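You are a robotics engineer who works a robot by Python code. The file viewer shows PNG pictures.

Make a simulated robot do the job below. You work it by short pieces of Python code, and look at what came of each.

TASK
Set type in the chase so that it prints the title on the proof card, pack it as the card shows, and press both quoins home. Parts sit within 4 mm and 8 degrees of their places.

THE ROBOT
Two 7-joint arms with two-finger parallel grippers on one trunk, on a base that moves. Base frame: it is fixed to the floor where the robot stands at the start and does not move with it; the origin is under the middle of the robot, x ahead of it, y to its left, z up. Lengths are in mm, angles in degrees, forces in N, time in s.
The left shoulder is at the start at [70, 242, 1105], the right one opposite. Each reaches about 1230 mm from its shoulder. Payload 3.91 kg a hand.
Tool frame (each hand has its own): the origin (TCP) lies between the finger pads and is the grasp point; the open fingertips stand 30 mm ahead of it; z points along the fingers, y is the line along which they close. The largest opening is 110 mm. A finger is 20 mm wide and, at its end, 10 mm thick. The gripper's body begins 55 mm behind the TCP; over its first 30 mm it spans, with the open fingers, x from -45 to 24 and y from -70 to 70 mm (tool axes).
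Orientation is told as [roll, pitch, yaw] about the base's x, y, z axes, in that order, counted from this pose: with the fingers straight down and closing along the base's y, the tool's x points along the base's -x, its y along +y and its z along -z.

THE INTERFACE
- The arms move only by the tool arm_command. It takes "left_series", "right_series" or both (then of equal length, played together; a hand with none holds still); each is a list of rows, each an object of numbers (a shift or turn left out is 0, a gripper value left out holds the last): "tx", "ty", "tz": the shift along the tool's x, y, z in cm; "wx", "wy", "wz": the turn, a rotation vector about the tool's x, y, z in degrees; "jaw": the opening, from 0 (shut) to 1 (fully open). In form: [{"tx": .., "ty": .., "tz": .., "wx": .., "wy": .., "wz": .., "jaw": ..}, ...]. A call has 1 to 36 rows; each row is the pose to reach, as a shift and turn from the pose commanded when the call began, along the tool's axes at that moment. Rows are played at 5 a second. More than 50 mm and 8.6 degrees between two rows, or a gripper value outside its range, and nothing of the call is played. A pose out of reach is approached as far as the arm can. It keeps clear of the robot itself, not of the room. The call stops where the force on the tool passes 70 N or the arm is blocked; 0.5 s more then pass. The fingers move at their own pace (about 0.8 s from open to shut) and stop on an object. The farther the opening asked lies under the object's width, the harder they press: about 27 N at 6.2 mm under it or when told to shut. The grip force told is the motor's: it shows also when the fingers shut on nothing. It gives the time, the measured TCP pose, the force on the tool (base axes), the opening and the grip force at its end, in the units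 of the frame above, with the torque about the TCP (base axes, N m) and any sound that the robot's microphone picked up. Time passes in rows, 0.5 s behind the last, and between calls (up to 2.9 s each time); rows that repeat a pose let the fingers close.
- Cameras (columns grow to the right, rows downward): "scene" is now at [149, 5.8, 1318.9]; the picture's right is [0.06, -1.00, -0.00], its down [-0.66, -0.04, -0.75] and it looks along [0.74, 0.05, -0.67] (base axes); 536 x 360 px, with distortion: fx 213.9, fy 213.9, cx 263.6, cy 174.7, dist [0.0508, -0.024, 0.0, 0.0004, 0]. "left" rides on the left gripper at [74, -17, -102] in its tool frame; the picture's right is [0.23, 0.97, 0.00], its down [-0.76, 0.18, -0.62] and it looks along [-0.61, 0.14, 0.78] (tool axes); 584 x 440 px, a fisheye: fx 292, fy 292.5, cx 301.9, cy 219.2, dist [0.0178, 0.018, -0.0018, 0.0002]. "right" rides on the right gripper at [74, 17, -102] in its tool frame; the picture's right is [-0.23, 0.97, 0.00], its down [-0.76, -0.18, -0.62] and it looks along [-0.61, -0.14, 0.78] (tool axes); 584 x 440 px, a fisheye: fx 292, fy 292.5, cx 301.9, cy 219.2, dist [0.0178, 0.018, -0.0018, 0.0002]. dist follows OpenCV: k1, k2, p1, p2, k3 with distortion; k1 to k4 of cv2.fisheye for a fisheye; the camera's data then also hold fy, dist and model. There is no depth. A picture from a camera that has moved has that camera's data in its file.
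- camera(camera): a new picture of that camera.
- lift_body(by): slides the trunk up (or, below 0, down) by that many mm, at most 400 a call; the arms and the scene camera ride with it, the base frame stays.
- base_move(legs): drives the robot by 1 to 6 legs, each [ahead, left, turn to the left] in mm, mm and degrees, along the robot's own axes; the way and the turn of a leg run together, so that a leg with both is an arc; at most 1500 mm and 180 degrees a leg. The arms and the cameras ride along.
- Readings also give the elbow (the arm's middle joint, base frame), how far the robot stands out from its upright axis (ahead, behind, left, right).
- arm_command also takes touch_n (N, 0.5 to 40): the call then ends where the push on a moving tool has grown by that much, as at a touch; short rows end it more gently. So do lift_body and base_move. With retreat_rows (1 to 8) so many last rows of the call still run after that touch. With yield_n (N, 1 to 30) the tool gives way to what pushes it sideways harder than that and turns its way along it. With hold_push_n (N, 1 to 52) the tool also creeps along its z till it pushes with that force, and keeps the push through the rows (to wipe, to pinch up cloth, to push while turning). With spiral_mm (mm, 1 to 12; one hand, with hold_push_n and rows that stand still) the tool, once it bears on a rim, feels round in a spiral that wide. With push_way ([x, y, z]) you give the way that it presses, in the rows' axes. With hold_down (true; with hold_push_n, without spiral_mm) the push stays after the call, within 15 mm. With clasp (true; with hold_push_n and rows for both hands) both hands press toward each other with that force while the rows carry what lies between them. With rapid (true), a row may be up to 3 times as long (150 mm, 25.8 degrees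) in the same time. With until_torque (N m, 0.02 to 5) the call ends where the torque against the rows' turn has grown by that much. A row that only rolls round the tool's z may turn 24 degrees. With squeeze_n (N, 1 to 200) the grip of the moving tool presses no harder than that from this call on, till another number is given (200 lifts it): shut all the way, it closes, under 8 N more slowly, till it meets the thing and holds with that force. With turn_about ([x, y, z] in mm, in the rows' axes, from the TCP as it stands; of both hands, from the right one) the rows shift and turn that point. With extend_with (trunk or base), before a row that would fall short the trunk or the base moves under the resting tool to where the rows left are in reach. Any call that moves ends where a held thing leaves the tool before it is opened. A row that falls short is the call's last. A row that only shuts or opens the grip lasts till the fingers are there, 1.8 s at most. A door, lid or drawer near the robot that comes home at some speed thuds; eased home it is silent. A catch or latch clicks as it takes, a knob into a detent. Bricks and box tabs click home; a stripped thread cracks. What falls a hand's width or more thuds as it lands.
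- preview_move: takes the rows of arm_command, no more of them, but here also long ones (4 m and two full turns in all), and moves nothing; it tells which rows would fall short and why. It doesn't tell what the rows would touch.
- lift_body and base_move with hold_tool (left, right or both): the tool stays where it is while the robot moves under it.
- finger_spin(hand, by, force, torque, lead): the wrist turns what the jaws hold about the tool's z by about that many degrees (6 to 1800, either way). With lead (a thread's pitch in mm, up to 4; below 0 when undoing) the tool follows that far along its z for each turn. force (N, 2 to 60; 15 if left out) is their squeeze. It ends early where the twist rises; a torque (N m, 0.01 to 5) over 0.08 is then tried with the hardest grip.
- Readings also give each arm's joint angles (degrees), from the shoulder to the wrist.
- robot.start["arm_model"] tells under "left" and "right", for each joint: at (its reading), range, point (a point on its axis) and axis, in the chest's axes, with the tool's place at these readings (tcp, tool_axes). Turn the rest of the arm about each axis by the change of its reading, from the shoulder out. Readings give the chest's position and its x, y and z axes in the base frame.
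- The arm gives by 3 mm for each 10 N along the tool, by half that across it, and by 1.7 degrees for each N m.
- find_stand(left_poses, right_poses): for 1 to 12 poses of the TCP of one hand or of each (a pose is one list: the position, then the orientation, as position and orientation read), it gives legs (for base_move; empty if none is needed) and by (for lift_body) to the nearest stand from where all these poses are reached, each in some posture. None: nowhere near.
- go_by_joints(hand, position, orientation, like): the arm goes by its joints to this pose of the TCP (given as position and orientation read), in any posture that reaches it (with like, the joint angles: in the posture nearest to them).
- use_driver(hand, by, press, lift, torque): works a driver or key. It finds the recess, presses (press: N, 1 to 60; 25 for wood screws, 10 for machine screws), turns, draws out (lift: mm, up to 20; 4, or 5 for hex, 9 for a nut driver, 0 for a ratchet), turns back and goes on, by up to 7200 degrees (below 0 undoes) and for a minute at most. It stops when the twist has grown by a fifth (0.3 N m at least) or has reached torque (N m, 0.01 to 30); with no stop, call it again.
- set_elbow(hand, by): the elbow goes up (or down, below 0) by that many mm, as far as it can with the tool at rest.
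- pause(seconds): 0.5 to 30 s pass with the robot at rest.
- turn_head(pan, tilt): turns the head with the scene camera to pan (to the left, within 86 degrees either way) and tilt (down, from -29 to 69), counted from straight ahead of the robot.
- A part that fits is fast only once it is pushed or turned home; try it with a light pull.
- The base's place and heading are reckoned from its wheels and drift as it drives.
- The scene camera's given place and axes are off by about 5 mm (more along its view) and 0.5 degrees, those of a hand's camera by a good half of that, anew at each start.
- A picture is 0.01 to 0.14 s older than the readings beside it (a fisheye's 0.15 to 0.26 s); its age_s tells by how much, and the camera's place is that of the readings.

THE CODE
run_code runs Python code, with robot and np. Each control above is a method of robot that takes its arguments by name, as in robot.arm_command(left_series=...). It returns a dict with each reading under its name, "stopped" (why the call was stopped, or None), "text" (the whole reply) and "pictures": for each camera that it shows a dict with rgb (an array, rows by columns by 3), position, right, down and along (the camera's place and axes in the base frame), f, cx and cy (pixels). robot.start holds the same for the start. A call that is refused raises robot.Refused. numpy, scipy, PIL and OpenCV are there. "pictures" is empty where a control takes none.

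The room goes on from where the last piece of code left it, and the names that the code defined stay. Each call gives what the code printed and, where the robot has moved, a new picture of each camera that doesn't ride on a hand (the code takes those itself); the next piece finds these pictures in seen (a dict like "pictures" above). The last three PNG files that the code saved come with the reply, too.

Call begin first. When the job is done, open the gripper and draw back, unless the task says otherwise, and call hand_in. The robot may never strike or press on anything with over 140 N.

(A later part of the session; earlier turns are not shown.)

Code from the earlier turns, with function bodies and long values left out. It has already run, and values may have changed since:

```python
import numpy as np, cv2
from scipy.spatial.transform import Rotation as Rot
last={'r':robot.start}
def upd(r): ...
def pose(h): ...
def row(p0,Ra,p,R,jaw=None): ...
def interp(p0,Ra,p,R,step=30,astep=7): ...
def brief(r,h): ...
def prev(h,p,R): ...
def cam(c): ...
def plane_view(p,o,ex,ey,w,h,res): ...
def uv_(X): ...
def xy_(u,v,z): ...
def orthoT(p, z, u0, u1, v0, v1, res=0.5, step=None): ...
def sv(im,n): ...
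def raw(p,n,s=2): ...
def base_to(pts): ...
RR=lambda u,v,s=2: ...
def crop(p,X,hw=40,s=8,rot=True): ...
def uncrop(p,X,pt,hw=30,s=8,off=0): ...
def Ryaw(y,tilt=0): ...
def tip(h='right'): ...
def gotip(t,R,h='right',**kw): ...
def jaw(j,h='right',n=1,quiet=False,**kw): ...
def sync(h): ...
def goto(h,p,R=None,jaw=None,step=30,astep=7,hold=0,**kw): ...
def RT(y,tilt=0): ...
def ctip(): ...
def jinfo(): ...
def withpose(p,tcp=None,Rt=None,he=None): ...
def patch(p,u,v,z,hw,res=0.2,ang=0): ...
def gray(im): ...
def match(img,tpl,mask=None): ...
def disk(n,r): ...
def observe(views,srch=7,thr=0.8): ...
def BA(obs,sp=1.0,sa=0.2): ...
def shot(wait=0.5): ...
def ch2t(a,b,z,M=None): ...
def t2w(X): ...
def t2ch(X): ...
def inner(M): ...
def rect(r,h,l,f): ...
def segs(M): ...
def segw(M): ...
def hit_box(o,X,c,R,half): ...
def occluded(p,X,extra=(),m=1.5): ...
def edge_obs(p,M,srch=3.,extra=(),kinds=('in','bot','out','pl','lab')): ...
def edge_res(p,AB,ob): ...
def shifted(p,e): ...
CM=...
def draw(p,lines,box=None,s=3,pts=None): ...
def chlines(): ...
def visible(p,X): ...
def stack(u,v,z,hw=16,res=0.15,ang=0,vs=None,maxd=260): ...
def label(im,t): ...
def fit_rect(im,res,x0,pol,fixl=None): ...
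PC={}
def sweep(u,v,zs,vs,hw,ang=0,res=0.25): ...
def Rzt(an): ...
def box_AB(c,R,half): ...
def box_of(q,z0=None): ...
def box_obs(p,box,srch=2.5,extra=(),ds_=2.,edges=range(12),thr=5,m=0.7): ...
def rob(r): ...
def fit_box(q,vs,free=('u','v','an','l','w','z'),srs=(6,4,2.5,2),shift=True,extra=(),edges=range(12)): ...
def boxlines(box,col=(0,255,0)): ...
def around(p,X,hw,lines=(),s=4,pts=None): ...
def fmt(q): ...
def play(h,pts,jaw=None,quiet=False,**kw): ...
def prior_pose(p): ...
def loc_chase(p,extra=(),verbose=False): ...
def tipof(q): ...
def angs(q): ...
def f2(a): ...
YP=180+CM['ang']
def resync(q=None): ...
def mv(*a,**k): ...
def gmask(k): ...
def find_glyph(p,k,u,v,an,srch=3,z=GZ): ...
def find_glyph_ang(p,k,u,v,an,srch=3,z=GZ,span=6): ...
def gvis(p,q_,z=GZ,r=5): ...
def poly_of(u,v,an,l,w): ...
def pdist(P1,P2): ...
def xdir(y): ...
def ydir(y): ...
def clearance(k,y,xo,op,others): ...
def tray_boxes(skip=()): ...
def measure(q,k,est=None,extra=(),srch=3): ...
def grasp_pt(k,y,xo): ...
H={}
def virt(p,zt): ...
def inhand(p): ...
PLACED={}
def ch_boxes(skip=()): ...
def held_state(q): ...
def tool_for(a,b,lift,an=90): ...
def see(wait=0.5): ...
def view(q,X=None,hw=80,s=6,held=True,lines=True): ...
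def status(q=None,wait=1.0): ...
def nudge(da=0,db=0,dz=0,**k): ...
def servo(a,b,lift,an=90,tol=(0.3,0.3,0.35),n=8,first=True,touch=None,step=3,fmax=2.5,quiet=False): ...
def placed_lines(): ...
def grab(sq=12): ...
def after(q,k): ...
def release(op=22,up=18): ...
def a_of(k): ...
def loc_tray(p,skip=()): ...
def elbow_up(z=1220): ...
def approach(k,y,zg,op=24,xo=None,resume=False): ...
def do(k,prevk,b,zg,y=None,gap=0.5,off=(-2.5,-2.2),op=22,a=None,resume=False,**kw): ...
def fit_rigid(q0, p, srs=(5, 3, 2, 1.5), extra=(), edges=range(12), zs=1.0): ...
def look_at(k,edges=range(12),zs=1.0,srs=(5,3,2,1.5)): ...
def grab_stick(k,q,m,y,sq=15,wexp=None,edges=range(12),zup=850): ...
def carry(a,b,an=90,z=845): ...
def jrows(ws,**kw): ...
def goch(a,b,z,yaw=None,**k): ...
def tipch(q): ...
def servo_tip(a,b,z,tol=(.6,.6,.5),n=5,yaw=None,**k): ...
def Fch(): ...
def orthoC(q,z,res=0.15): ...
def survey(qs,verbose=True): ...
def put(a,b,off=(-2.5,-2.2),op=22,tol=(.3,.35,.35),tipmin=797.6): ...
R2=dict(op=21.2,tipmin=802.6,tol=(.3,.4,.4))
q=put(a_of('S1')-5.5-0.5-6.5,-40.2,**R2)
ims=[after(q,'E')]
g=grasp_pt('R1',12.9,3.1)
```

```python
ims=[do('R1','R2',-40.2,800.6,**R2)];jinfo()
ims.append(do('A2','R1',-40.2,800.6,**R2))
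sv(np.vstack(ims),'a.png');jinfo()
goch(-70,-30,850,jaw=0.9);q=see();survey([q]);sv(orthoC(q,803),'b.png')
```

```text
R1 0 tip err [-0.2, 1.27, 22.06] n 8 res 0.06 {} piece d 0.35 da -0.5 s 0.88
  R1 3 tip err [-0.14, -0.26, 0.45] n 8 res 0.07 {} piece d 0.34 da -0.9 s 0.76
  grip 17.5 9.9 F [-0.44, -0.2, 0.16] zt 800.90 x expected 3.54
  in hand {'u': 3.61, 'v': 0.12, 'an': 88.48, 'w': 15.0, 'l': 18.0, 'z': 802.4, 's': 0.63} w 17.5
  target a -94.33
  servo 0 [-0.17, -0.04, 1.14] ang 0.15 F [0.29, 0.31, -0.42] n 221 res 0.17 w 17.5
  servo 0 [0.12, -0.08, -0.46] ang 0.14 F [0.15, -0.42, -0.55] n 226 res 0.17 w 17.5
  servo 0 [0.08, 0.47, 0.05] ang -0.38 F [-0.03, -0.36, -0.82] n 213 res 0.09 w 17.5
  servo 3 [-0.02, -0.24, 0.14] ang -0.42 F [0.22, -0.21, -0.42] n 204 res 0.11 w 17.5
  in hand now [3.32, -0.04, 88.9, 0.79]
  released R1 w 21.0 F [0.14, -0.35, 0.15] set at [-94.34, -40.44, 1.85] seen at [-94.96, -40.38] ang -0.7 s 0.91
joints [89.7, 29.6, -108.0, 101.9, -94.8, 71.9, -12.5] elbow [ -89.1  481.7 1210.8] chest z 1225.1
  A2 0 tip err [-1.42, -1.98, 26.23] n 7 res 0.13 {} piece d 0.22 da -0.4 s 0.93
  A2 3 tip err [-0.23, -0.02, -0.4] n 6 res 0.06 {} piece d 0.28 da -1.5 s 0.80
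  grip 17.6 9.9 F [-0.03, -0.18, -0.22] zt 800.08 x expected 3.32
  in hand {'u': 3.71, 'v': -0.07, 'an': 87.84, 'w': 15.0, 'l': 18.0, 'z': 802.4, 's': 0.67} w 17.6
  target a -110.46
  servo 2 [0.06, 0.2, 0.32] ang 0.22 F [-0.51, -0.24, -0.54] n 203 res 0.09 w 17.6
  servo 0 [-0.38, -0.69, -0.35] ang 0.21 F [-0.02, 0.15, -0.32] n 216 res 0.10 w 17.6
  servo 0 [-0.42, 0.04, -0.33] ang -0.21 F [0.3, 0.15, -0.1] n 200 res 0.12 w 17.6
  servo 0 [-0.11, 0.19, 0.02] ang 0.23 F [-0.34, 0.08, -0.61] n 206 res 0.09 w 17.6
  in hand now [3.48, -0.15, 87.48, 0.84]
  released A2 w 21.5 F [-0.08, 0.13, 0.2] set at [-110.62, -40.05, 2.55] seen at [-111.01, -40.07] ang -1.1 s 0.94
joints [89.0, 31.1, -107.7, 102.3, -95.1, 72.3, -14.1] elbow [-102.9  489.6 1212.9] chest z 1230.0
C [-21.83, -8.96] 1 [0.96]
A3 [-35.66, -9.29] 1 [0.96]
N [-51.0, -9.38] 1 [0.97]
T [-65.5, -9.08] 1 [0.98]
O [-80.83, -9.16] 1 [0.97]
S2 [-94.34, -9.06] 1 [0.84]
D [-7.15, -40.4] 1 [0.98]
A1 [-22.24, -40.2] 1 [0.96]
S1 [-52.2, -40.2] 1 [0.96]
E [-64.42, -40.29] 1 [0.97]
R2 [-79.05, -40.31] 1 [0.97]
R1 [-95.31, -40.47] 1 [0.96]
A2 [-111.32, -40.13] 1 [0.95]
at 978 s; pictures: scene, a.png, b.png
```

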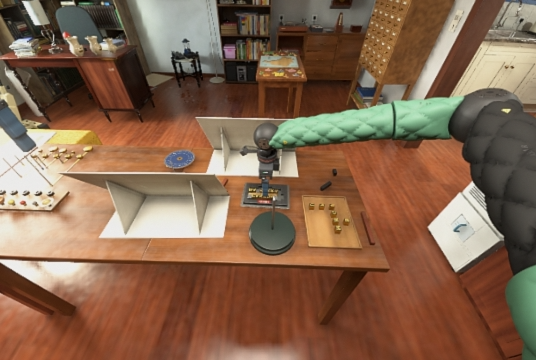

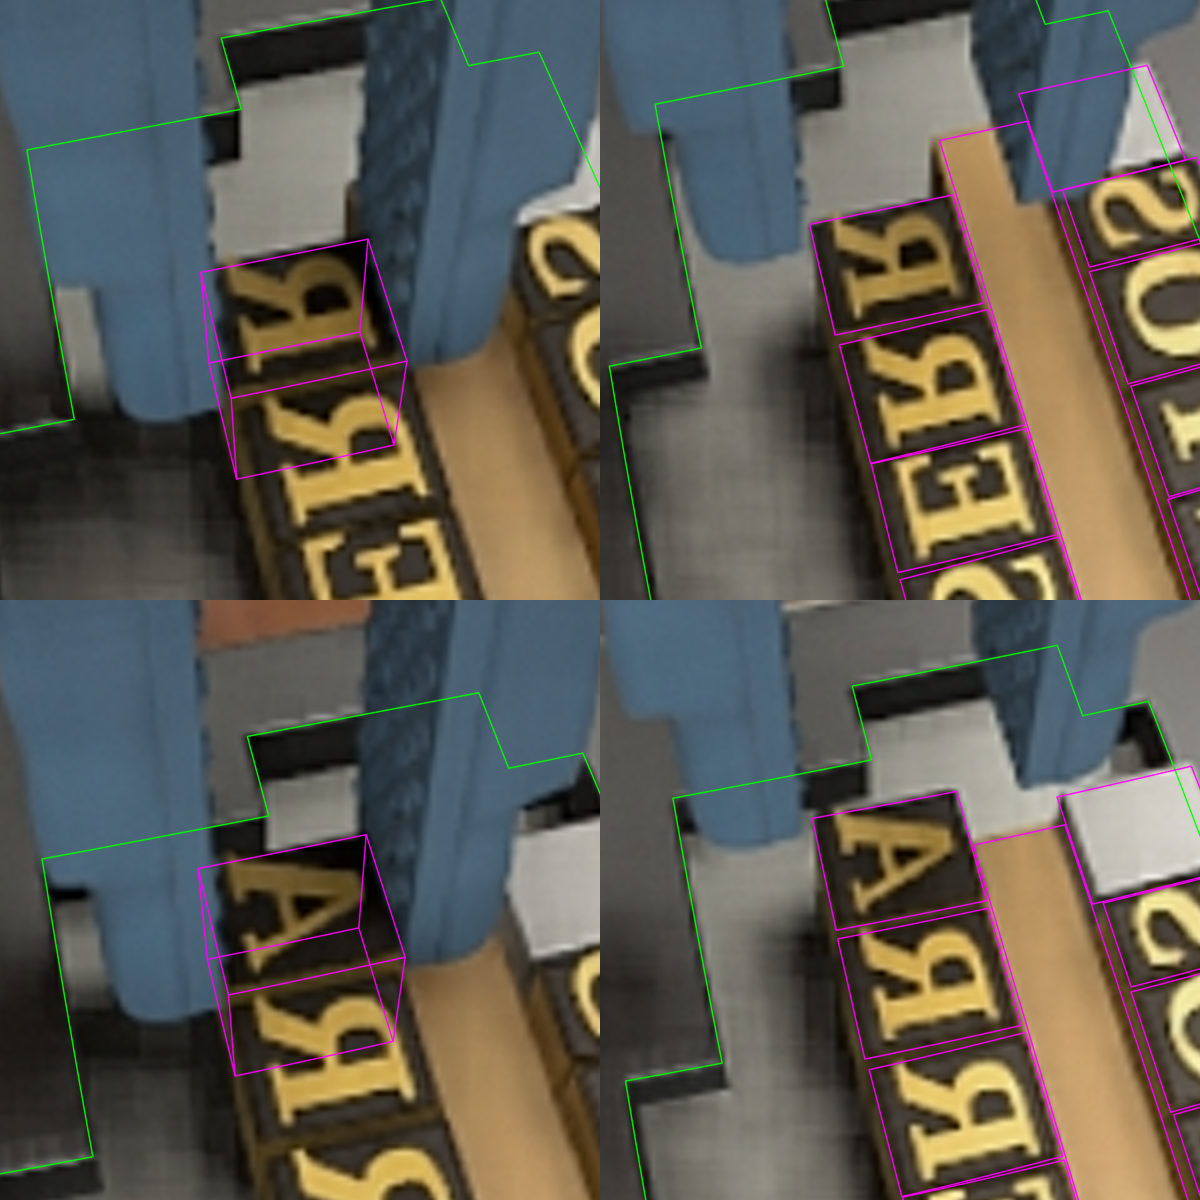

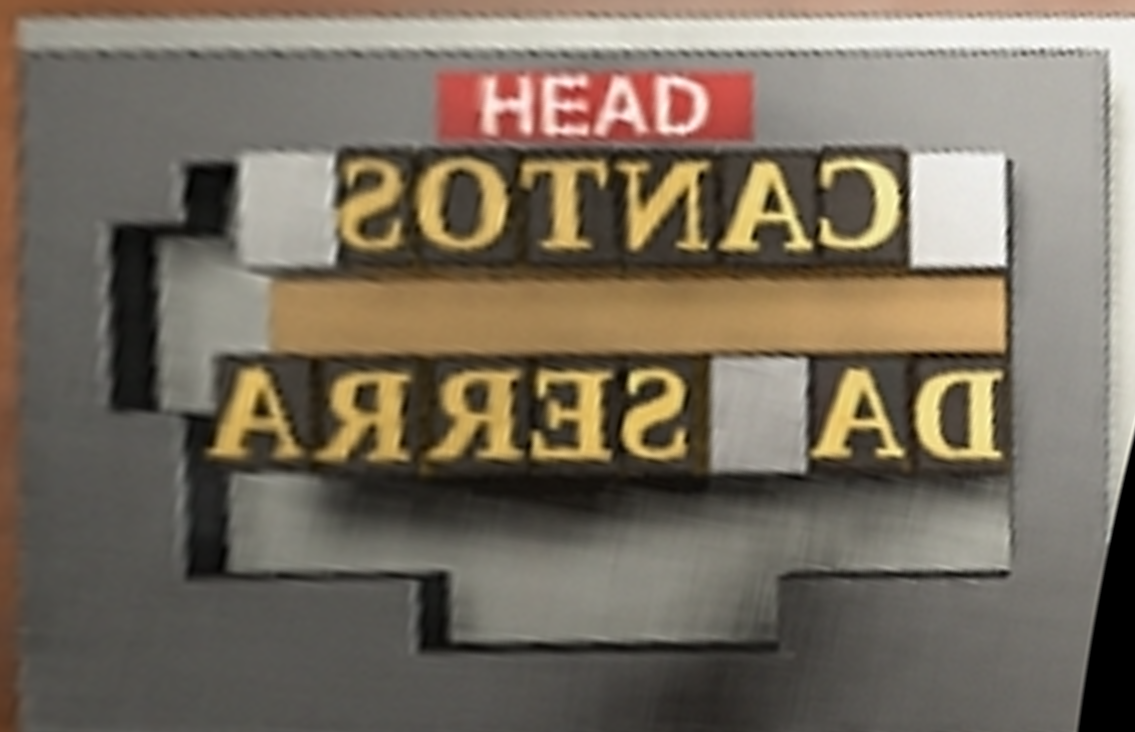

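```python
def push(da,db,fmax=2.5,n=16,limit=None):
    d=np.array([da,db])/np.hypot(da,db);t0=None
    for i in range(n):
        if t0 is None: nudge(da,db)
        else:
            t=tipch(q);lat=(t0[:2]-t[:2])-((t0[:2]-t[:2])@d)*d;nudge(da+.7*lat[0],db+.7*lat[1],.7*(t0[2]-t[2]))
        q=see(0.8);F=Fch();t=tipch(q)
        if t0 is None: t0=t.copy()
        print('   ',f2(t),'F',f2(F))
        if -F[:2]@d>fmax or np.linalg.norm(F)>fmax+4 or (limit is not None and t[:2]@d>limit): break
    return q
goch(-132,-40.5,830,jaw=0,squeeze_n=12,hold=3);see()
q=servo_tip(-132,-40.5,812);q=servo_tip(-132,-40.5,798.6,step=3,touch_n=4)
q=push(1.0,0,fmax=2.2,limit=-122.3)
sv(view(q,hw=110,s=4),'a.png')
nudge(da=-4);mv(z=812,step=4,quiet=True)
q=servo_tip(-129,-8.5,812);q=servo_tip(-129,-8.5,798.6,step=3,touch_n=4)
q=push(0.9,0,fmax=2.2,limit=-122.3)
sv(view(q,hw=110,s=4),'b.png')
nudge(da=-4);mv(z=815,step=4,quiet=True)
goch(-70,-30,850,jaw=0.9);q=see();survey([q]);sv(orthoC(q,803),'c.png')
```

```text
tip at [-132.17, -40.79, 811.66] F [-0.21, 0.02, -0.13]
  tip at [-132.36, -40.57, 798.33] F [0.45, 0.28, -0.23]
    [-131.74, -40.38, 797.48] F [-0.04, -0.11, -0.22]
    [-130.87, -40.32, 798.04] F [-0.23, -0.13, -0.04]
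    [-129.96, -40.22, 797.62] F [0.05, 0.14, 0.21]
    [-128.46, -39.99, 797.81] F [-0.1, -0.1, 0.1]
    [-127.69, -41.04, 798.14] F [0.01, -0.1, -0.13]
    [-126.56, -40.96, 797.5] F [-0.28, 0.1, -0.23]
    [-125.79, -39.82, 796.92] F [-0.24, -0.3, 0.13]
    [-124.05, -39.64, 797.68] F [-0.28, -0.06, 0.14]
    [-123.32, -40.58, 797.25] F [-0.55, 0.1, 0.03]
    [-122.6, -40.49, 797.7] F [-0.72, 0.11, -0.13]
    [-121.82, -40.54, 797.73] F [-3.64, 0.19, 1.24]
  tip at [-129.07, -8.22, 812.0] F [0.19, -0.13, -0.42]
  tip at [-128.9, -9.05, 798.75] F [0.12, -0.33, -0.28]
    [-128.02, -8.73, 798.52] F [0.08, -0.05, 0.04]
    [-127.98, -8.83, 799.19] F [0.19, -0.16, 0.1]
    [-126.27, -8.63, 798.8] F [-0.28, 0.18, -0.24]
    [-125.4, -8.52, 798.38] F [-0.08, -0.26, 0.03]
    [-124.51, -9.34, 798.06] F [0.14, 0.04, 0.21]
    [-123.8, -8.28, 798.76] F [0.13, -0.11, -0.24]
    [-122.7, -8.88, 798.21] F [-0.89, -0.13, -0.05]
    [-122.19, -8.71, 798.61] F [-1.43, 0.13, -0.67]
C [-21.48, -8.97] 1 [0.96]
A3 [-35.29, -9.32] 1 [0.96]
N [-50.39, -9.42] 1 [0.97]
T [-64.8, -9.05] 1 [0.97]
O [-79.34, -9.17] 1 [0.98]
S2 [-94.34, -9.06] 0 
D [-6.97, -40.43] 1 [0.98]
A1 [-21.46, -40.25] 1 [0.97]
S1 [-49.19, -40.2] 1 [0.97]
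E [-61.29, -40.28] 1 [0.97]
R2 [-75.45, -40.22] 1 [0.97]
R1 [-95.31, -40.47] 0 
A2 [-111.32, -40.13] 0
at 1026 s; pictures: scene, a.png, b.png, c.png
```

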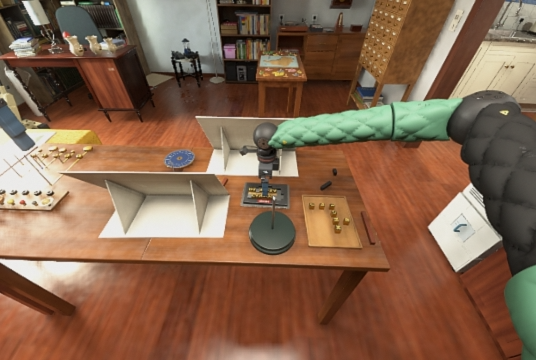

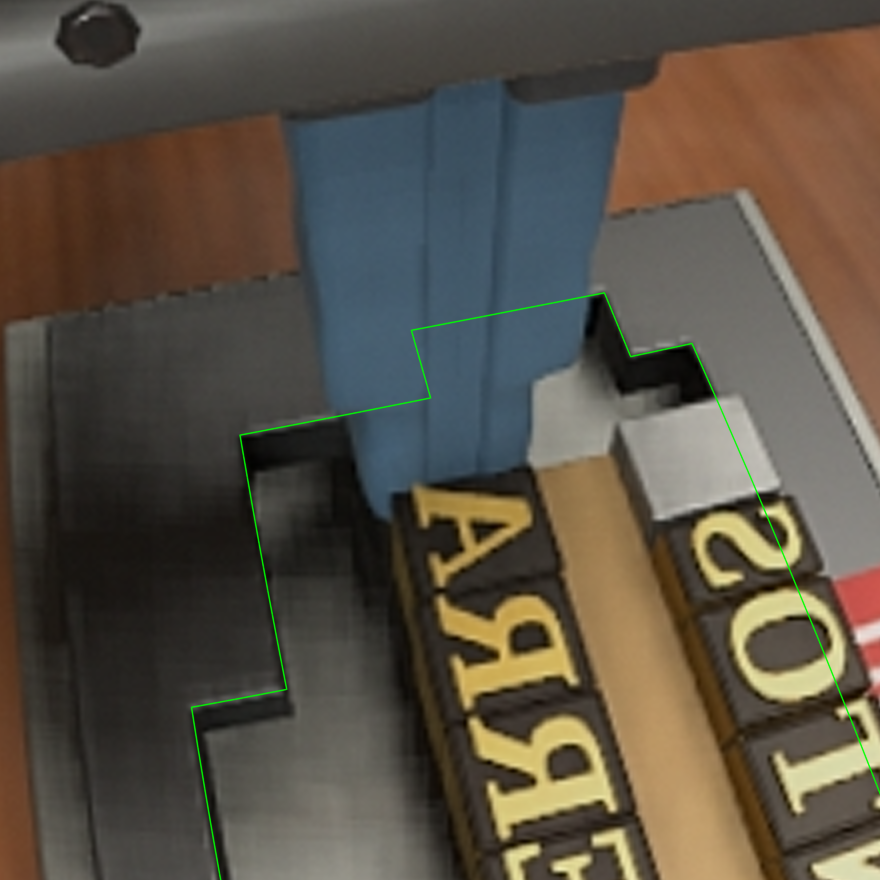

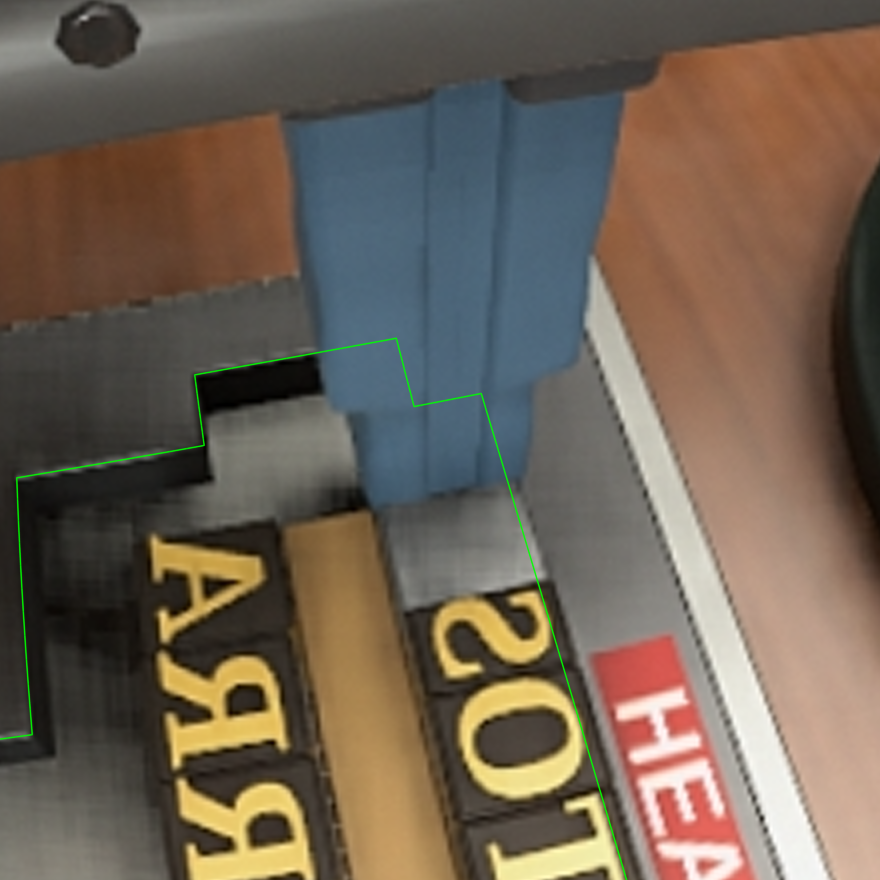

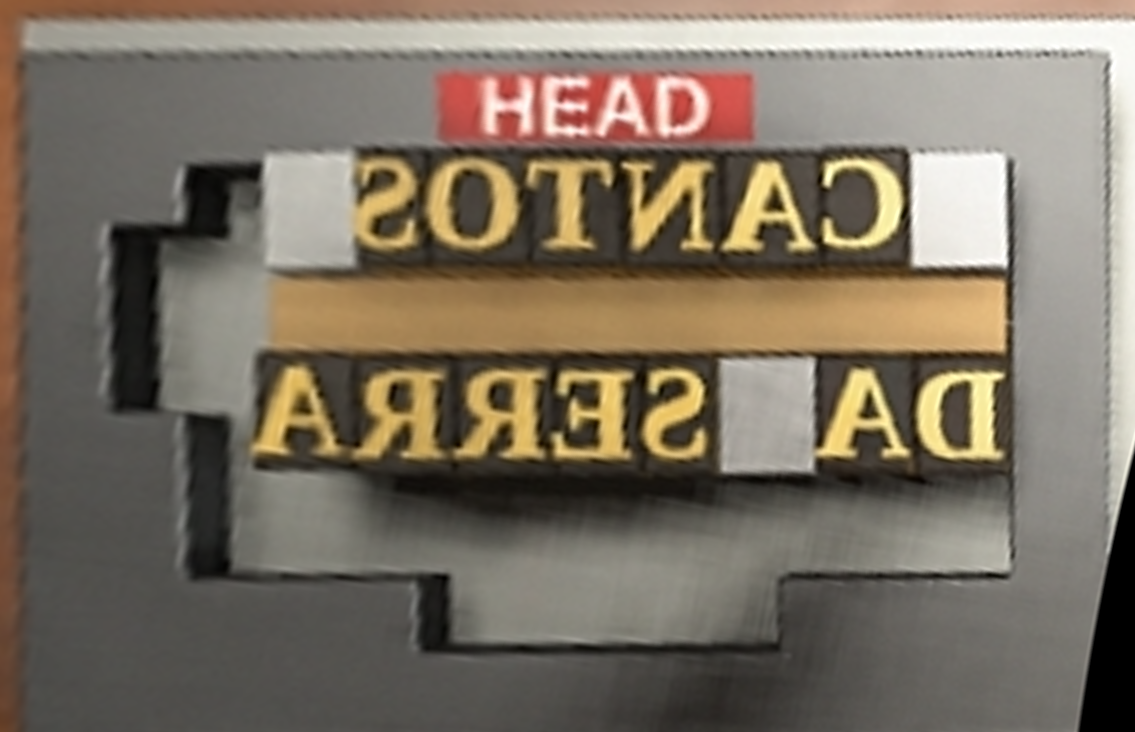

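```python
def a_set():
    a=0
    for row_,b in ((['sp2','C','A3','N','T','O','S2','sp3'],-9),(['D','A1','sp1','S1','E','R2','R1','A2'],-39)):
        a=0
        for k in row_:
            w=PC[k]['w'];NOM[k]=(a-w/2,b);a-=w
NOM={};a_set()
for k,(a,b) in NOM.items():
    c=ch2t(a,b if b>-20 else -40.2,0);PLACED[k].update(u=c[0],v=c[1],an=90+CM['ang'])
goch(-14,-61.5,825,jaw=0,squeeze_n=12,hold=3);see()
q=servo_tip(-14,-61.5,810);q=servo_tip(-14,-61.5,798.6,step=3,touch_n=4)
for a in (-14,-44,-68,-98):
    q=servo_tip(a,-60.5,798.6,step=6,touch_n=4)
    q=push(0,0.8,fmax=1.5,limit=-56.9,n=8)
    nudge(db=-3.5)
mv(z=815,step=4,quiet=True)
goch(-70,-30,850,jaw=0.9);q=see();survey([q]);sv(orthoC(q,803),'c.png')
```

```text
tip at [-14.17, -61.35, 809.77] F [0.07, -0.14, -0.17]
  tip at [-13.65, -61.47, 798.96] F [-0.04, -0.28, -0.22]
  tip at [-14.21, -60.43, 798.91] F [0.32, 0.2, -0.18]
    [-14.39, -59.42, 798.43] F [0.19, -0.05, -0.05]
    [-14.72, -58.35, 798.33] F [0.1, -0.42, 0.0]
    [-14.87, -57.5, 798.02] F [0.08, -0.59, 0.42]
    [-14.13, -57.59, 798.3] F [-0.6, -0.33, -0.62]
    [-13.98, -57.0, 798.94] F [0.71, -2.85, -0.98]
  tip at [-43.61, -59.94, 797.96] F [0.14, 0.01, -0.09]
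    [-43.99, -60.06, 797.95] F [-0.06, -0.01, -0.04]
    [-44.5, -59.08, 798.41] F [-0.24, 0.32, 0.36]
    [-44.6, -58.05, 797.96] F [0.33, -0.02, 0.16]
    [-43.78, -57.97, 798.31] F [-0.12, 0.11, -0.19]
    [-43.35, -57.21, 798.0] F [-0.96, -1.83, 0.13]
  tip at [-67.86, -60.71, 798.26] F [0.3, -0.53, 0.26]
    [-68.16, -59.69, 798.73] F [0.19, -0.16, 0.17]
    [-68.15, -59.69, 798.75] F [0.04, -0.15, -0.13]
    [-68.41, -58.54, 798.86] F [-0.34, 0.05, 0.01]
    [-68.39, -58.5, 798.84] F [-0.09, 0.07, 0.11]
    [-68.59, -57.72, 798.48] F [0.11, -0.05, 0.48]
    [-68.11, -57.18, 798.97] F [-0.85, -2.98, -0.63]
  tip at [-98.17, -60.89, 798.84] F [0.05, -0.01, -0.33]
    [-98.41, -59.77, 798.6] F [-0.13, -0.14, 0.03]
    [-98.61, -58.74, 798.14] F [0.09, -0.27, -0.41]
    [-97.78, -58.7, 798.73] F [-0.03, 0.04, 0.07]
    [-99.03, -57.68, 799.26] F [-0.14, 0.07, 0.03]
    [-98.4, -57.09, 799.13] F [-0.52, -1.69, 1.17]
C [-21.53, -8.93] 1 [0.96]
A3 [-35.36, -8.89] 1 [0.95]
N [-50.44, -9.09] 1 [0.96]
T [-64.86, -8.88] 1 [0.97]
O [-79.36, -9.13] 1 [0.97]
S2 [-92.39, -8.93] 1 [0.75]
D [-7.03, -39.08] 1 [0.98]
A1 [-21.5, -39.24] 1 [0.97]
S1 [-49.19, -38.95] 1 [0.96]
E [-61.28, -38.93] 1 [0.97]
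R2 [-75.39, -38.97] 1 [0.97]
R1 [-90.34, -38.95] 1 [0.96]
A2 [-105.27, -39.15] 1 [0.96]
at 1081 s; pictures: scene, c.png
```

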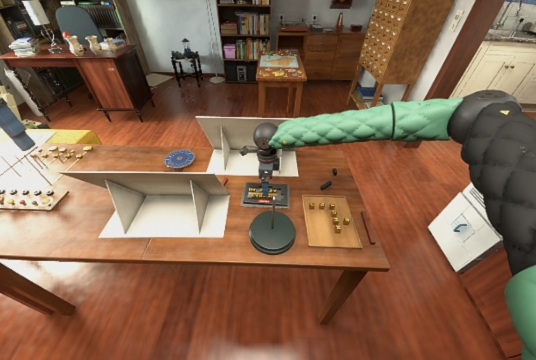

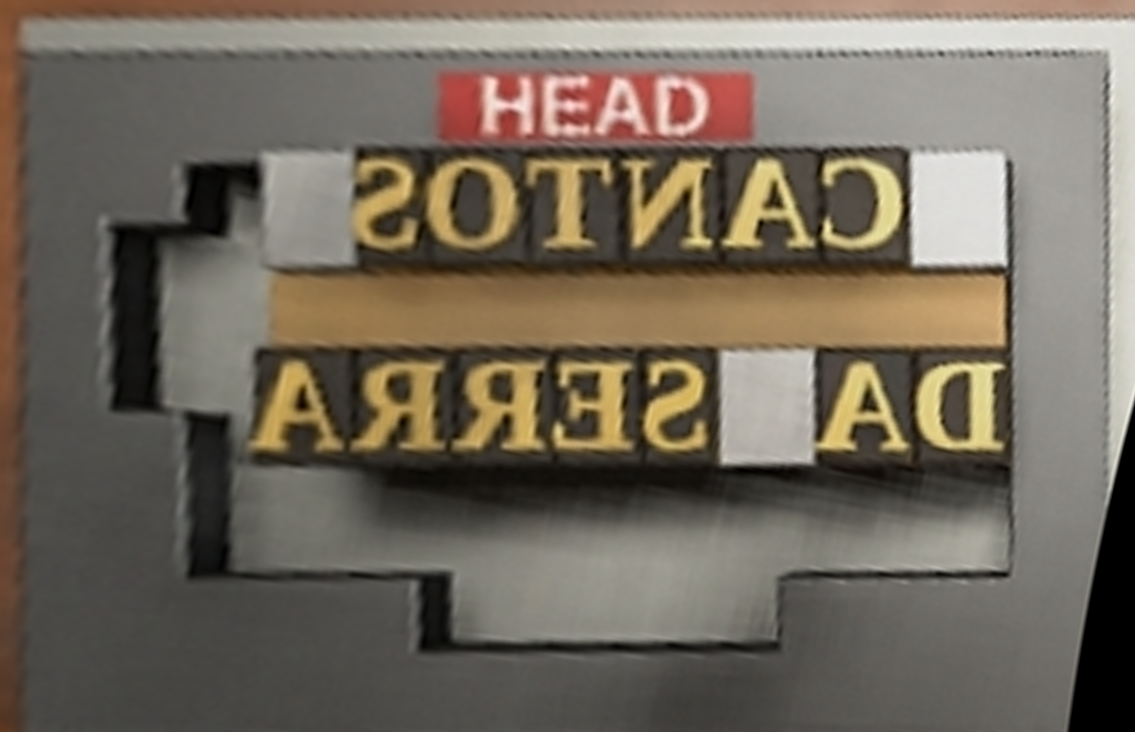

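```python
mv(z=860,quiet=True);mv(230,340,860,jaw=1.0,quiet=True)
vs=[]
for (u,v,z,y) in [(50,455,860,180),(40,455,830,177),(40,440,850,130),(40,430,850,87),(30,480,835,87),(40,470,850,230),(35,450,850,267)]:
    mv(u,v,z,y,quiet=True);q=loc_tray(shot());resync(q);vs.append(q);print(q['n'],round(q['res'],2),q['off'])
PC['foot'].update(z0=779.3,z=795.2)
m,v2=fit_box(PC['foot'],vs,free=('u','v','an','l','w','z','z0'),srs=(3,2,1.5),shift=False);print(fmt(m));PC['foot']=m
sv(np.vstack([np.hstack([around(p,box_of(m)[0],140,boxlines(box_of(m)),2) for p in v2[i:i+2]]) for i in (0,3)]),'a.png')
sv(np.hstack([label(stack(m['u']+s*m['l']/2*np.cos(np.radians(m['an'])),m['v']+s*m['l']/2*np.sin(np.radians(m['an'])),m['z'],15,0.06,m['an'],vs,400).mean(0),'end') for s in(-1,1)]),'b.png')
```

```text
3 0.12 {}
1 0.01 {}
4 0.06 {}
5 0.07 {}
7 0.07 {}
7 0.06 {}
4 0.11 {}
{'u': 24.43, 'v': 456.39, 'an': 87.43, 'l': 129.74, 'w': 13.7, 'z': 791.57, 'z0': 776.65, 'n': 1115.0}
at 1099 s; pictures: scene, a.png, b.png
```

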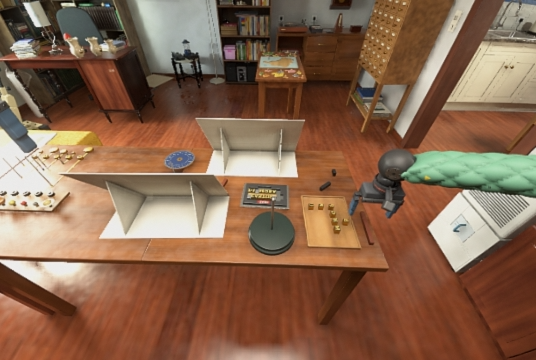

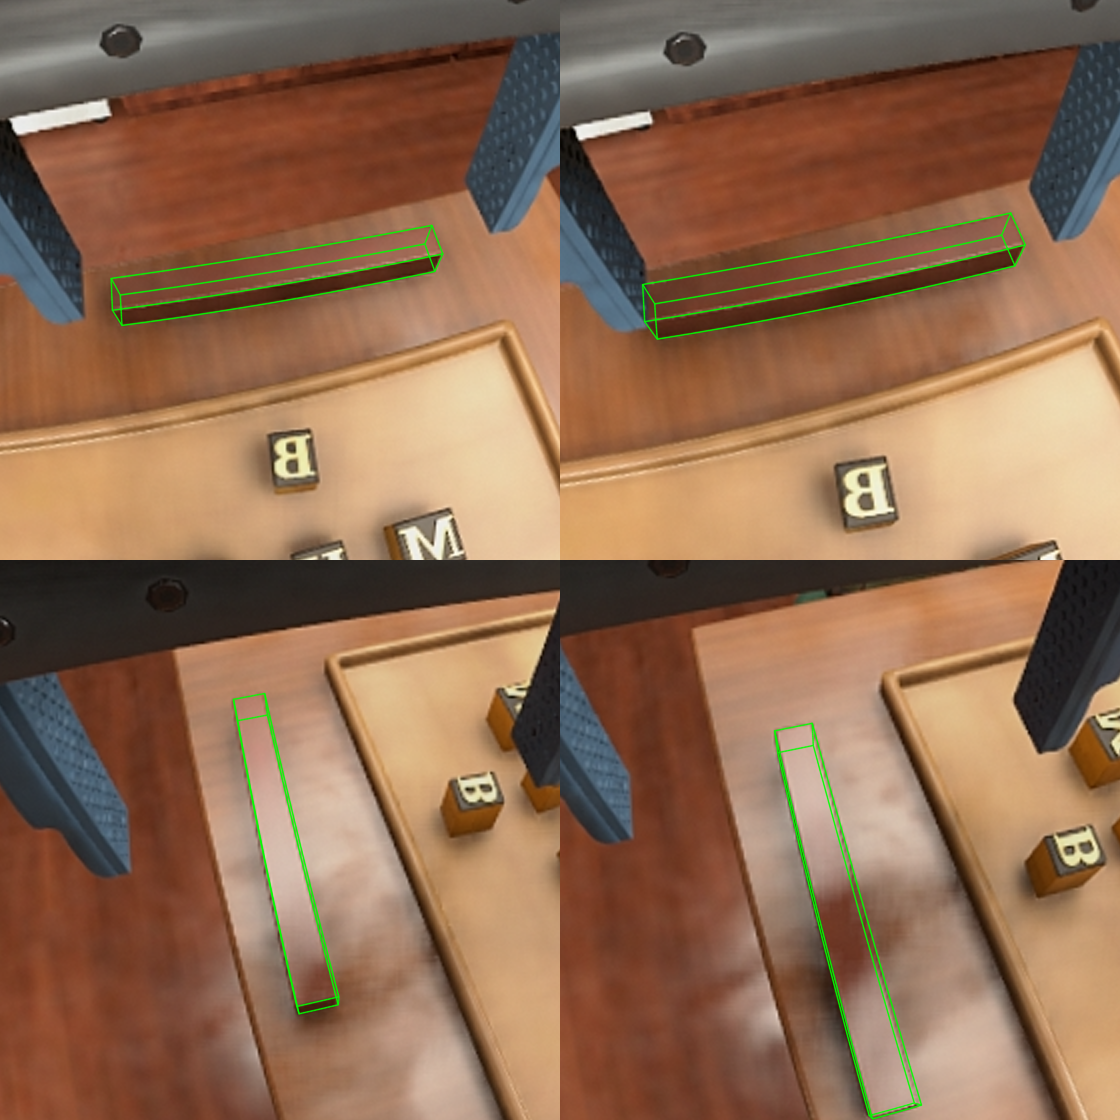

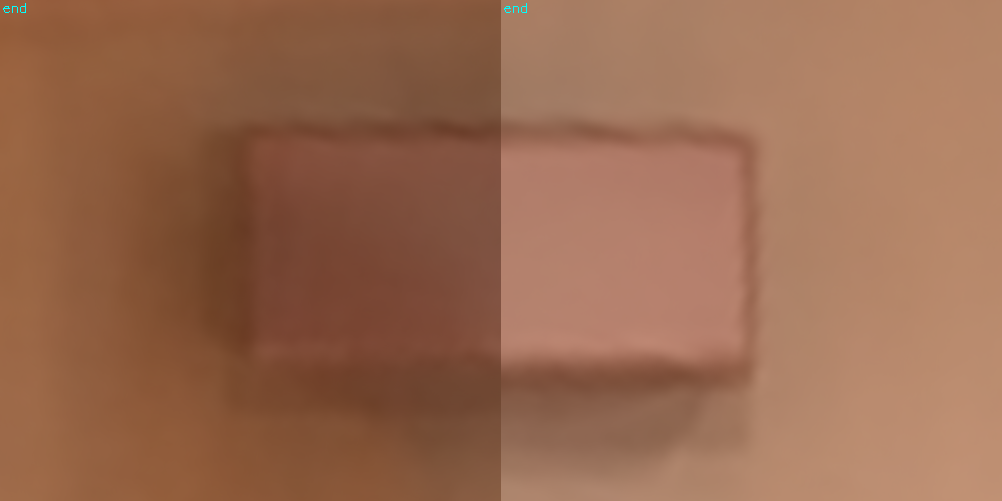

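```python
PC['foot'].update(l=129.8,w=13.9,z=791.7,z0=776.0)
y=267.43;xo=58.8;g=grasp_pt('foot',y,xo)
mv(*g,815,y,jaw=26/110,step=12,quiet=True)
for z in (803,794,788.5,788.5,788.5,788.5):
    q=loc_tray(shot());resync(q);m=fit_rigid(PC['foot'],q,zs=0.2,srs=(2.5,1.5));e=tipof(q)-np.r_[g,788.5]
    print(f2(e),q['n'],f2([m[a]-PC['foot'][a] for a in('u','v','an','z')]),m['n'])
    if abs(e[2])<0.4 and np.hypot(*e[:2])<0.6: break
    mv(*g,z,y,step=3.5,touch_n=4,quiet=True)
else: q=loc_tray(shot());resync(q)
sv(draw(q,boxlines(box_of(PC['foot'])),(150,450,0,280),3),'a.png')
```

```text
[-0.45, -0.18, 26.16] 5 [0.48, 0.01, -0.57, 0.0] 48
[1.39, -0.44, 15.21] 5 [0.5, 0.14, -0.73, -0.0] 48
[-1.04, 0.57, 5.14] 5 [0.18, 0.09, -0.76, 0.0] 50
[0.01, -0.08, 0.22] 5 [0.34, 0.1, -0.59, 0.0] 47
at 1106 s; pictures: scene, a.png
```

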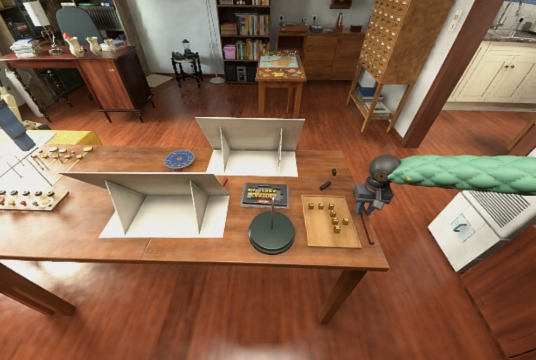

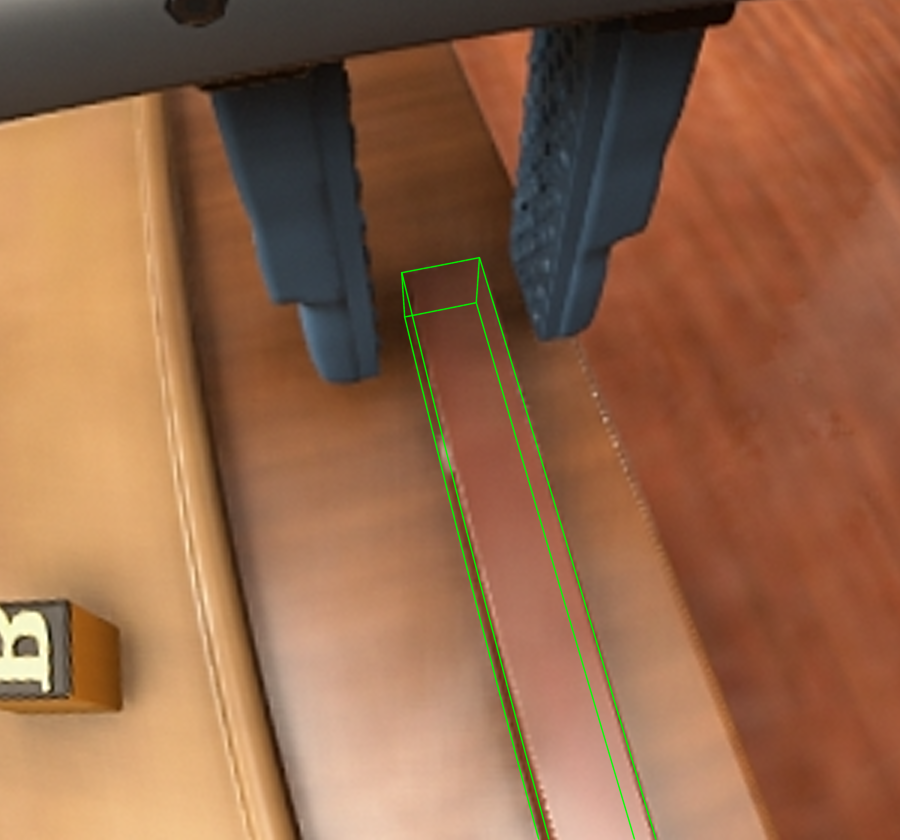

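```python
t=tipof(q);m=PC['foot'];H.clear();H.update(k='foot',y=y)
r=jaw(0,squeeze_n=35,n=2);q0=loc_tray(shot());resync(q0);t=tipof(q0)
H['zt']=t[2]-m['z0']+781.4;d=np.array([m['u'],m['v']])-t[:2]
est=dict(m,u=float(d@xdir(y)),v=0.,an=0.,z0=781.4,z=781.4+m['z']-m['z0']);print(fmt(est),H['zt'])
mv(z=t[2]+10,step=2,quiet=True);p1=shot(1.0);print(last['r']['right_moment'],last['r']['right_mean force'])
mv(z=830,step=8,quiet=True);p2=shot(3.0);print(last['r']['right_moment'],last['r']['right_mean force'],p2['w'])
ims=[]
for p in (q0,p1,p2):
    qv=virt(p,H['zt']);mi=fit_rigid(est,qv,zs=0.5,srs=(2.5,1.5));print(fmt(mi))
    ims.append(draw(qv,boxlines(box_of(est))[:4],(220,340,0,230),4))
sv(np.hstack(ims),'a.png')
```

```text
right t 1107.4 pos [743.4, 285.3, 818.2] ori [-0.2, 0.5, -133.2] F [0.4, -0.7, 0.1] w 13.1 ff 26.7 stop None
{'u': 58.78, 'v': 0.0, 'an': 0.0, 'l': 129.8, 'w': 13.9, 'z': 797.1, 'z0': 781.4, 'n': 1115.0} 794.0465086781202
[-0.05, -0.02, -0.01] [-0.13, -0.33, 0.09]
[0.0, -0.01, 0.01] [-0.03, 0.05, -0.02] 13.1
{'u': 58.95, 'v': -0.58, 'an': -0.51, 'l': 129.8, 'w': 13.9, 'z': 797.1, 'z0': 781.4, 'n': 40.0, 'res': 0.17}
{'u': 58.73, 'v': -0.48, 'an': -0.63, 'l': 129.8, 'w': 13.9, 'z': 797.1, 'z0': 781.4, 'n': 42.0, 'res': 0.2}
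{'u': 58.7, 'v': -0.68, 'an': -0.45, 'l': 129.8, 'w': 13.9, 'z': 797.1, 'z0': 781.4, 'n': 39.0, 'res': 0.15}
at 1114 s; pictures: scene, a.png
```

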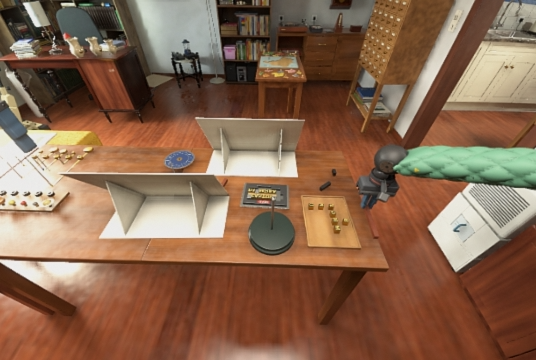

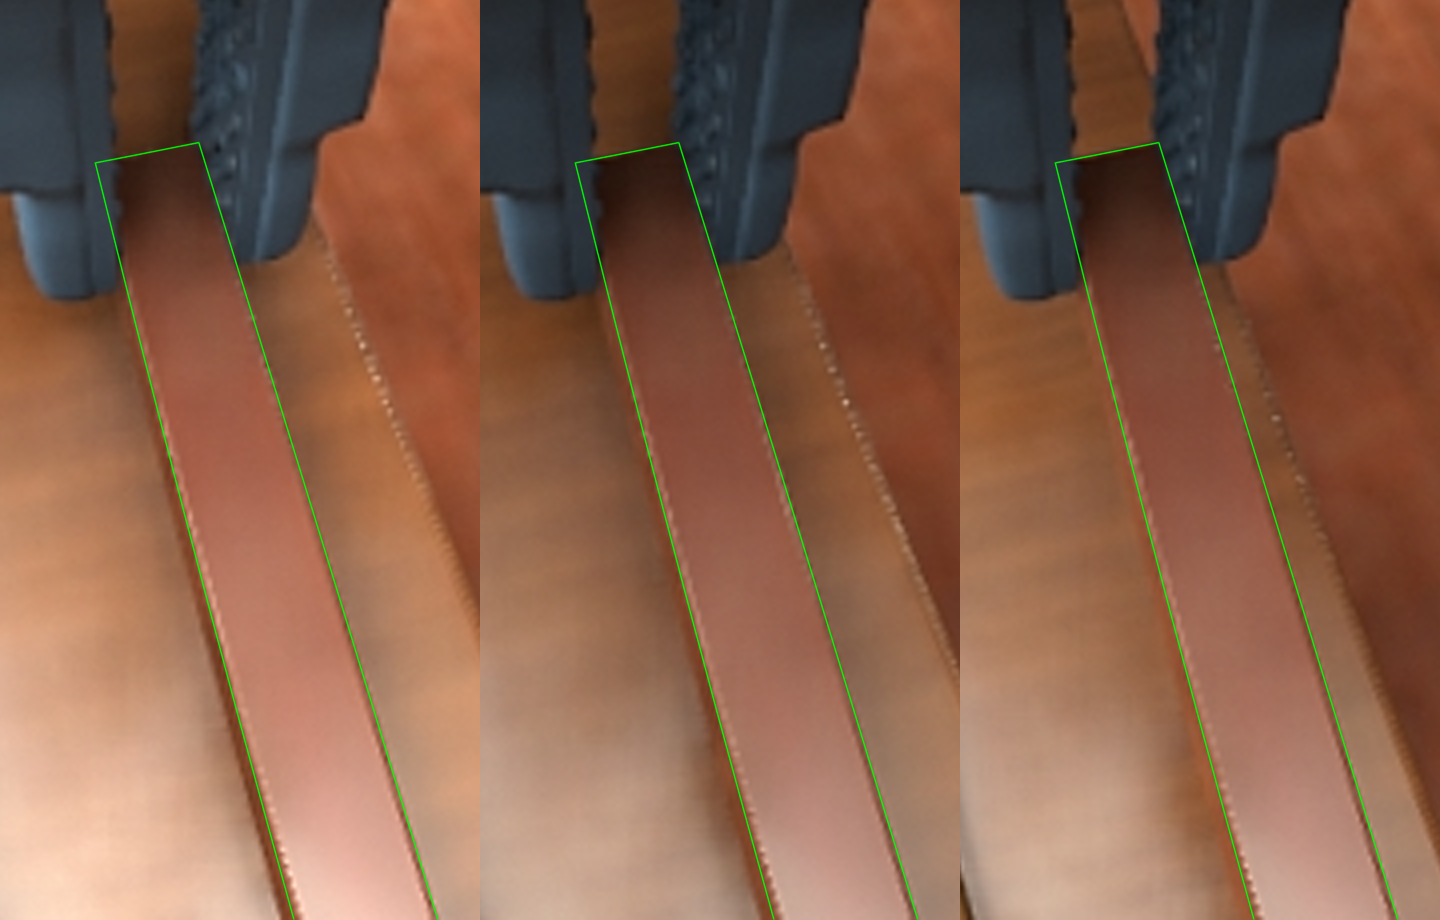

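```python
Rs=Rzt(y-180-0.0);cs=xy_(m['u'],m['v'],(m['z']+m['z0'])/2)
Rrel=q0['Rt'].T@Rs;crel=q0['Rt'].T@(cs-q0['tcp']);print(f2(crel),f2(Rot.from_matrix(Rrel@np.diag([1,-1,-1])).as_rotvec(degrees=True)))
pit=Rot.from_matrix(Rrel@np.diag([1,-1,-1])).as_rotvec()[1]
Rrel=Rot.from_euler('y',pit).as_matrix()@np.diag([1.,-1,-1])@Rot.from_euler('z',-0.25,degrees=True).as_matrix()
crel[1]=0.25;HALF=np.array([129.8,13.9,15.9])/2
def stick_box(tcp,Rt): return tcp+Rt@crel,Rt@Rrel,HALF
def ends(tcp,Rt):
    c,R,h=stick_box(tcp,Rt);return [t2ch(uv_(c+R@np.array([s*h[0],0,-h[2]]))) for s in(1,-1)]
def see2(wait=0.8):
    p=shot(wait);pp=prior_pose(p);q=loc_chase(p,ch_boxes()+[stick_box(pp['tcp'],pp['Rt'])]);resync(q)
    r_,l_=ends(q['tcp'],q['Rt']);print('  R',f2(r_),'L',f2(l_),'tipz %.1f'%tipof(q)[2],'F',f2(Fch()),'M',last['r']['right_moment'],'n',q['n']);return q
def go_end(a,b,z,tilt,**k):
    yy=YP+0.25;R=RT(yy,tilt);r_,_=ends(np.zeros(3)+xy_(0,0,0),R);r0=t2w(ch2t(*r_))-xy_(0,0,0)
    tcp=t2w(ch2t(a,b,z))-r0;k.setdefault('quiet',True);return mv(*uv_(tcp+30*R[:,2]),yy,tilt,**k)
def servo_end(a,b,z,tilt,tol=(.5,.5,.6),n=5,**k):
    for i in range(n):
        r=go_end(a,b,z,tilt,**k);q=see2();e=ends(q['tcp'],q['Rt'])[0]-[a,b,z]
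        if r['stopped'] or np.linalg.norm(Fch())>2 or (abs(e)<=tol).all(): break
    return q
H['ih']=None
mv(z=860,step=12,quiet=True);mv(80,340,860,YP,step=25,astep=6,quiet=True);mv(230,310,860,step=25,quiet=True)
go_end(-2.5,-57.3,835,-2.5,step=20);q=see2()
q=servo_end(-2.5,-57.3,811,-2.5,step=6,touch_n=3)
def sview(q): return draw(q,chlines()[:12]+boxlines(stick_box(q['tcp'],q['Rt']),(255,0,255))[:4],(170,400,0,270),4)
sv(sview(q),'a.png')
```

```text
[58.74, 0.09, 35.32] [-0.2, -0.51, 0.09]
  R [-2.01, -58.81, 837.92] L [-131.67, -58.13, 844.04] tipz 856.5 F [-0.11, 0.46, -0.33] M [0.05, 0.02, 0.01] n 265
  R [-2.08, -56.02, 811.26] L [-131.72, -56.62, 817.66] tipz 830.1 F [-0.2, 0.11, -0.03] M [0.01, -0.03, -0.02] n 242
  R [-3.12, -57.32, 810.61] L [-132.71, -57.25, 817.88] tipz 830.3 F [0.07, -0.11, -0.14] M [0.03, 0.01, -0.01] n 232
  R [-2.4, -57.17, 810.1] L [-131.99, -57.08, 817.33] tipz 829.7 F [-0.34, 0.05, -0.43] M [-0.01, -0.04, 0.02] n 242
  R [-2.3, -58.65, 811.25] L [-131.94, -58.6, 817.79] tipz 830.2 F [-0.27, 0.03, -0.19] M [-0.04, 0.0, -0.03] n 243
  R [-1.79, -56.51, 811.23] L [-131.43, -56.48, 817.76] tipz 830.2 F [0.0, -0.05, -0.04] M [0.03, -0.01, 0.0] n 242
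at 1133 s; pictures: scene, a.png
```

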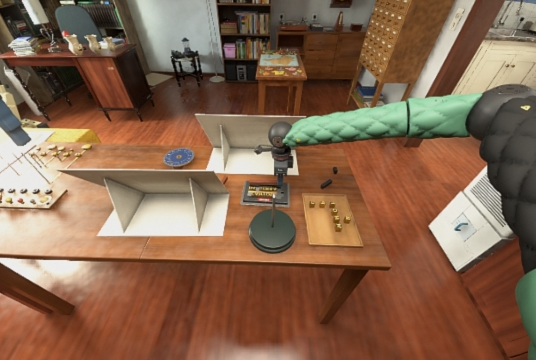

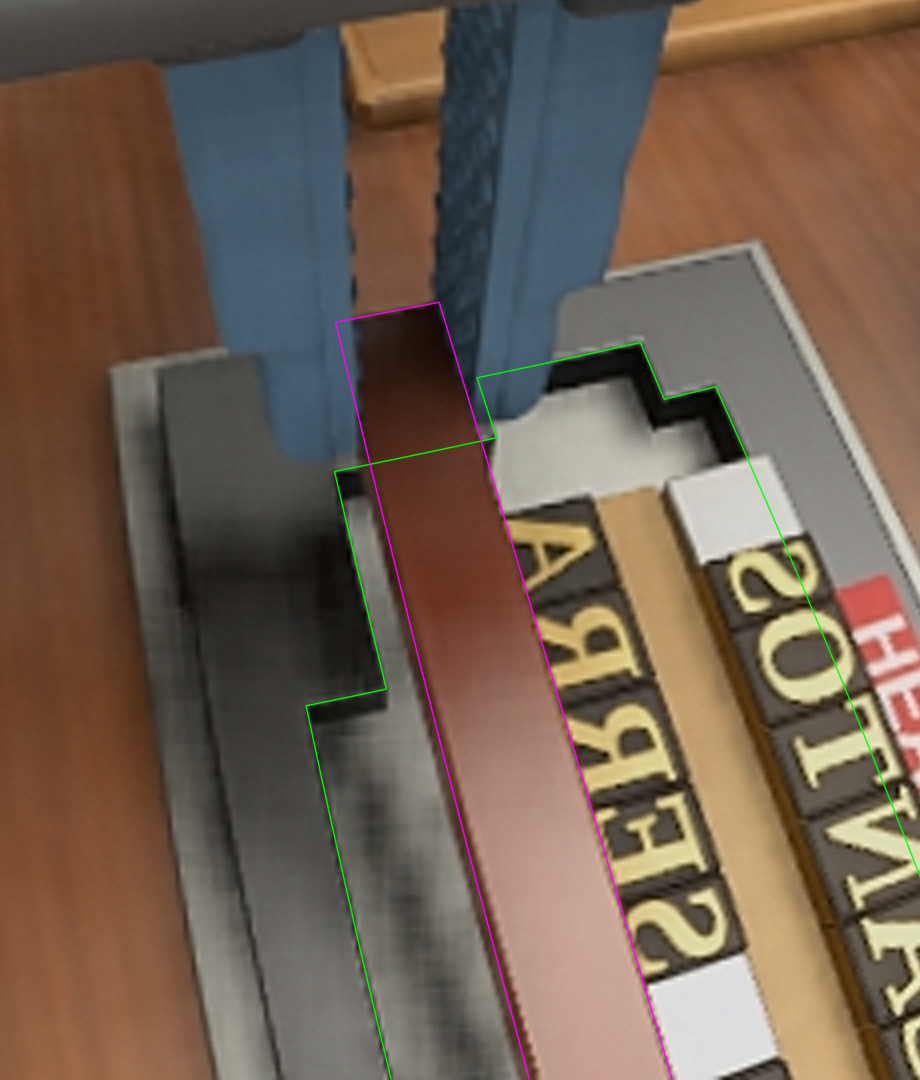

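```python
q=servo_end(-2.5,-57.3,801,-2.5,tol=(.8,.8,1),step=3,touch_n=2,n=3)
q=servo_end(-2.5,-56.9,795.5,-2.5,tol=(.8,.6,.8),step=2,touch_n=2,n=4)
q=servo_end(-2.2,-56.8,789.5,-2.5,tol=(.8,.7,.8),step=1.5,touch_n=2,n=3)
assert np.linalg.norm(Fch())<1.5
for i in range(10):
    e=ends(q['tcp'],q['Rt'])[0];nudge(0.55,0.5*(-56.8-e[1]),0.5*(789.5-e[2]));q=see2()
    if Fch()[0]<-0.8 or np.linalg.norm(Fch())>2: break
sv(sview(q),'a.png')
```

```text
R [-3.59, -57.55, 800.62] L [-133.17, -57.45, 808.1] tipz 820.5 F [-0.13, -0.09, -0.29] M [0.01, 0.03, -0.01] n 233
  R [-2.48, -57.21, 800.9] L [-132.1, -57.34, 807.73] tipz 820.1 F [0.12, -0.2, -0.07] M [0.02, 0.03, 0.01] n 220
  R [-2.46, -57.2, 795.25] L [-132.09, -57.33, 802.07] tipz 814.5 F [0.0, 0.04, -0.28] M [0.01, 0.04, -0.04] n 213
  R [-3.02, -56.28, 790.12] L [-132.64, -56.39, 796.9] tipz 809.3 F [-0.18, 0.01, -0.07] M [0.0, -0.02, -0.03] n 220
  R [-1.73, -57.22, 789.45] L [-131.35, -57.32, 796.25] tipz 808.7 F [-0.19, 0.3, -0.17] M [0.02, -0.02, -0.01] n 206
  R [-0.93, -56.33, 790.01] L [-130.54, -56.15, 796.94] tipz 809.3 F [0.02, -0.01, -0.16] M [0.04, 0.0, 0.01] n 212
  R [-0.16, -57.13, 789.29] L [-129.76, -56.98, 796.45] tipz 808.8 F [-0.0, -0.32, -0.11] M [0.0, 0.0, -0.01] n 210
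  R [-0.09, -57.06, 790.15] L [-129.75, -57.01, 796.24] tipz 808.7 F [-2.75, -0.21, 0.67] M [0.02, -0.03, 0.05] n 214
at 1146 s; pictures: scene, a.png
```

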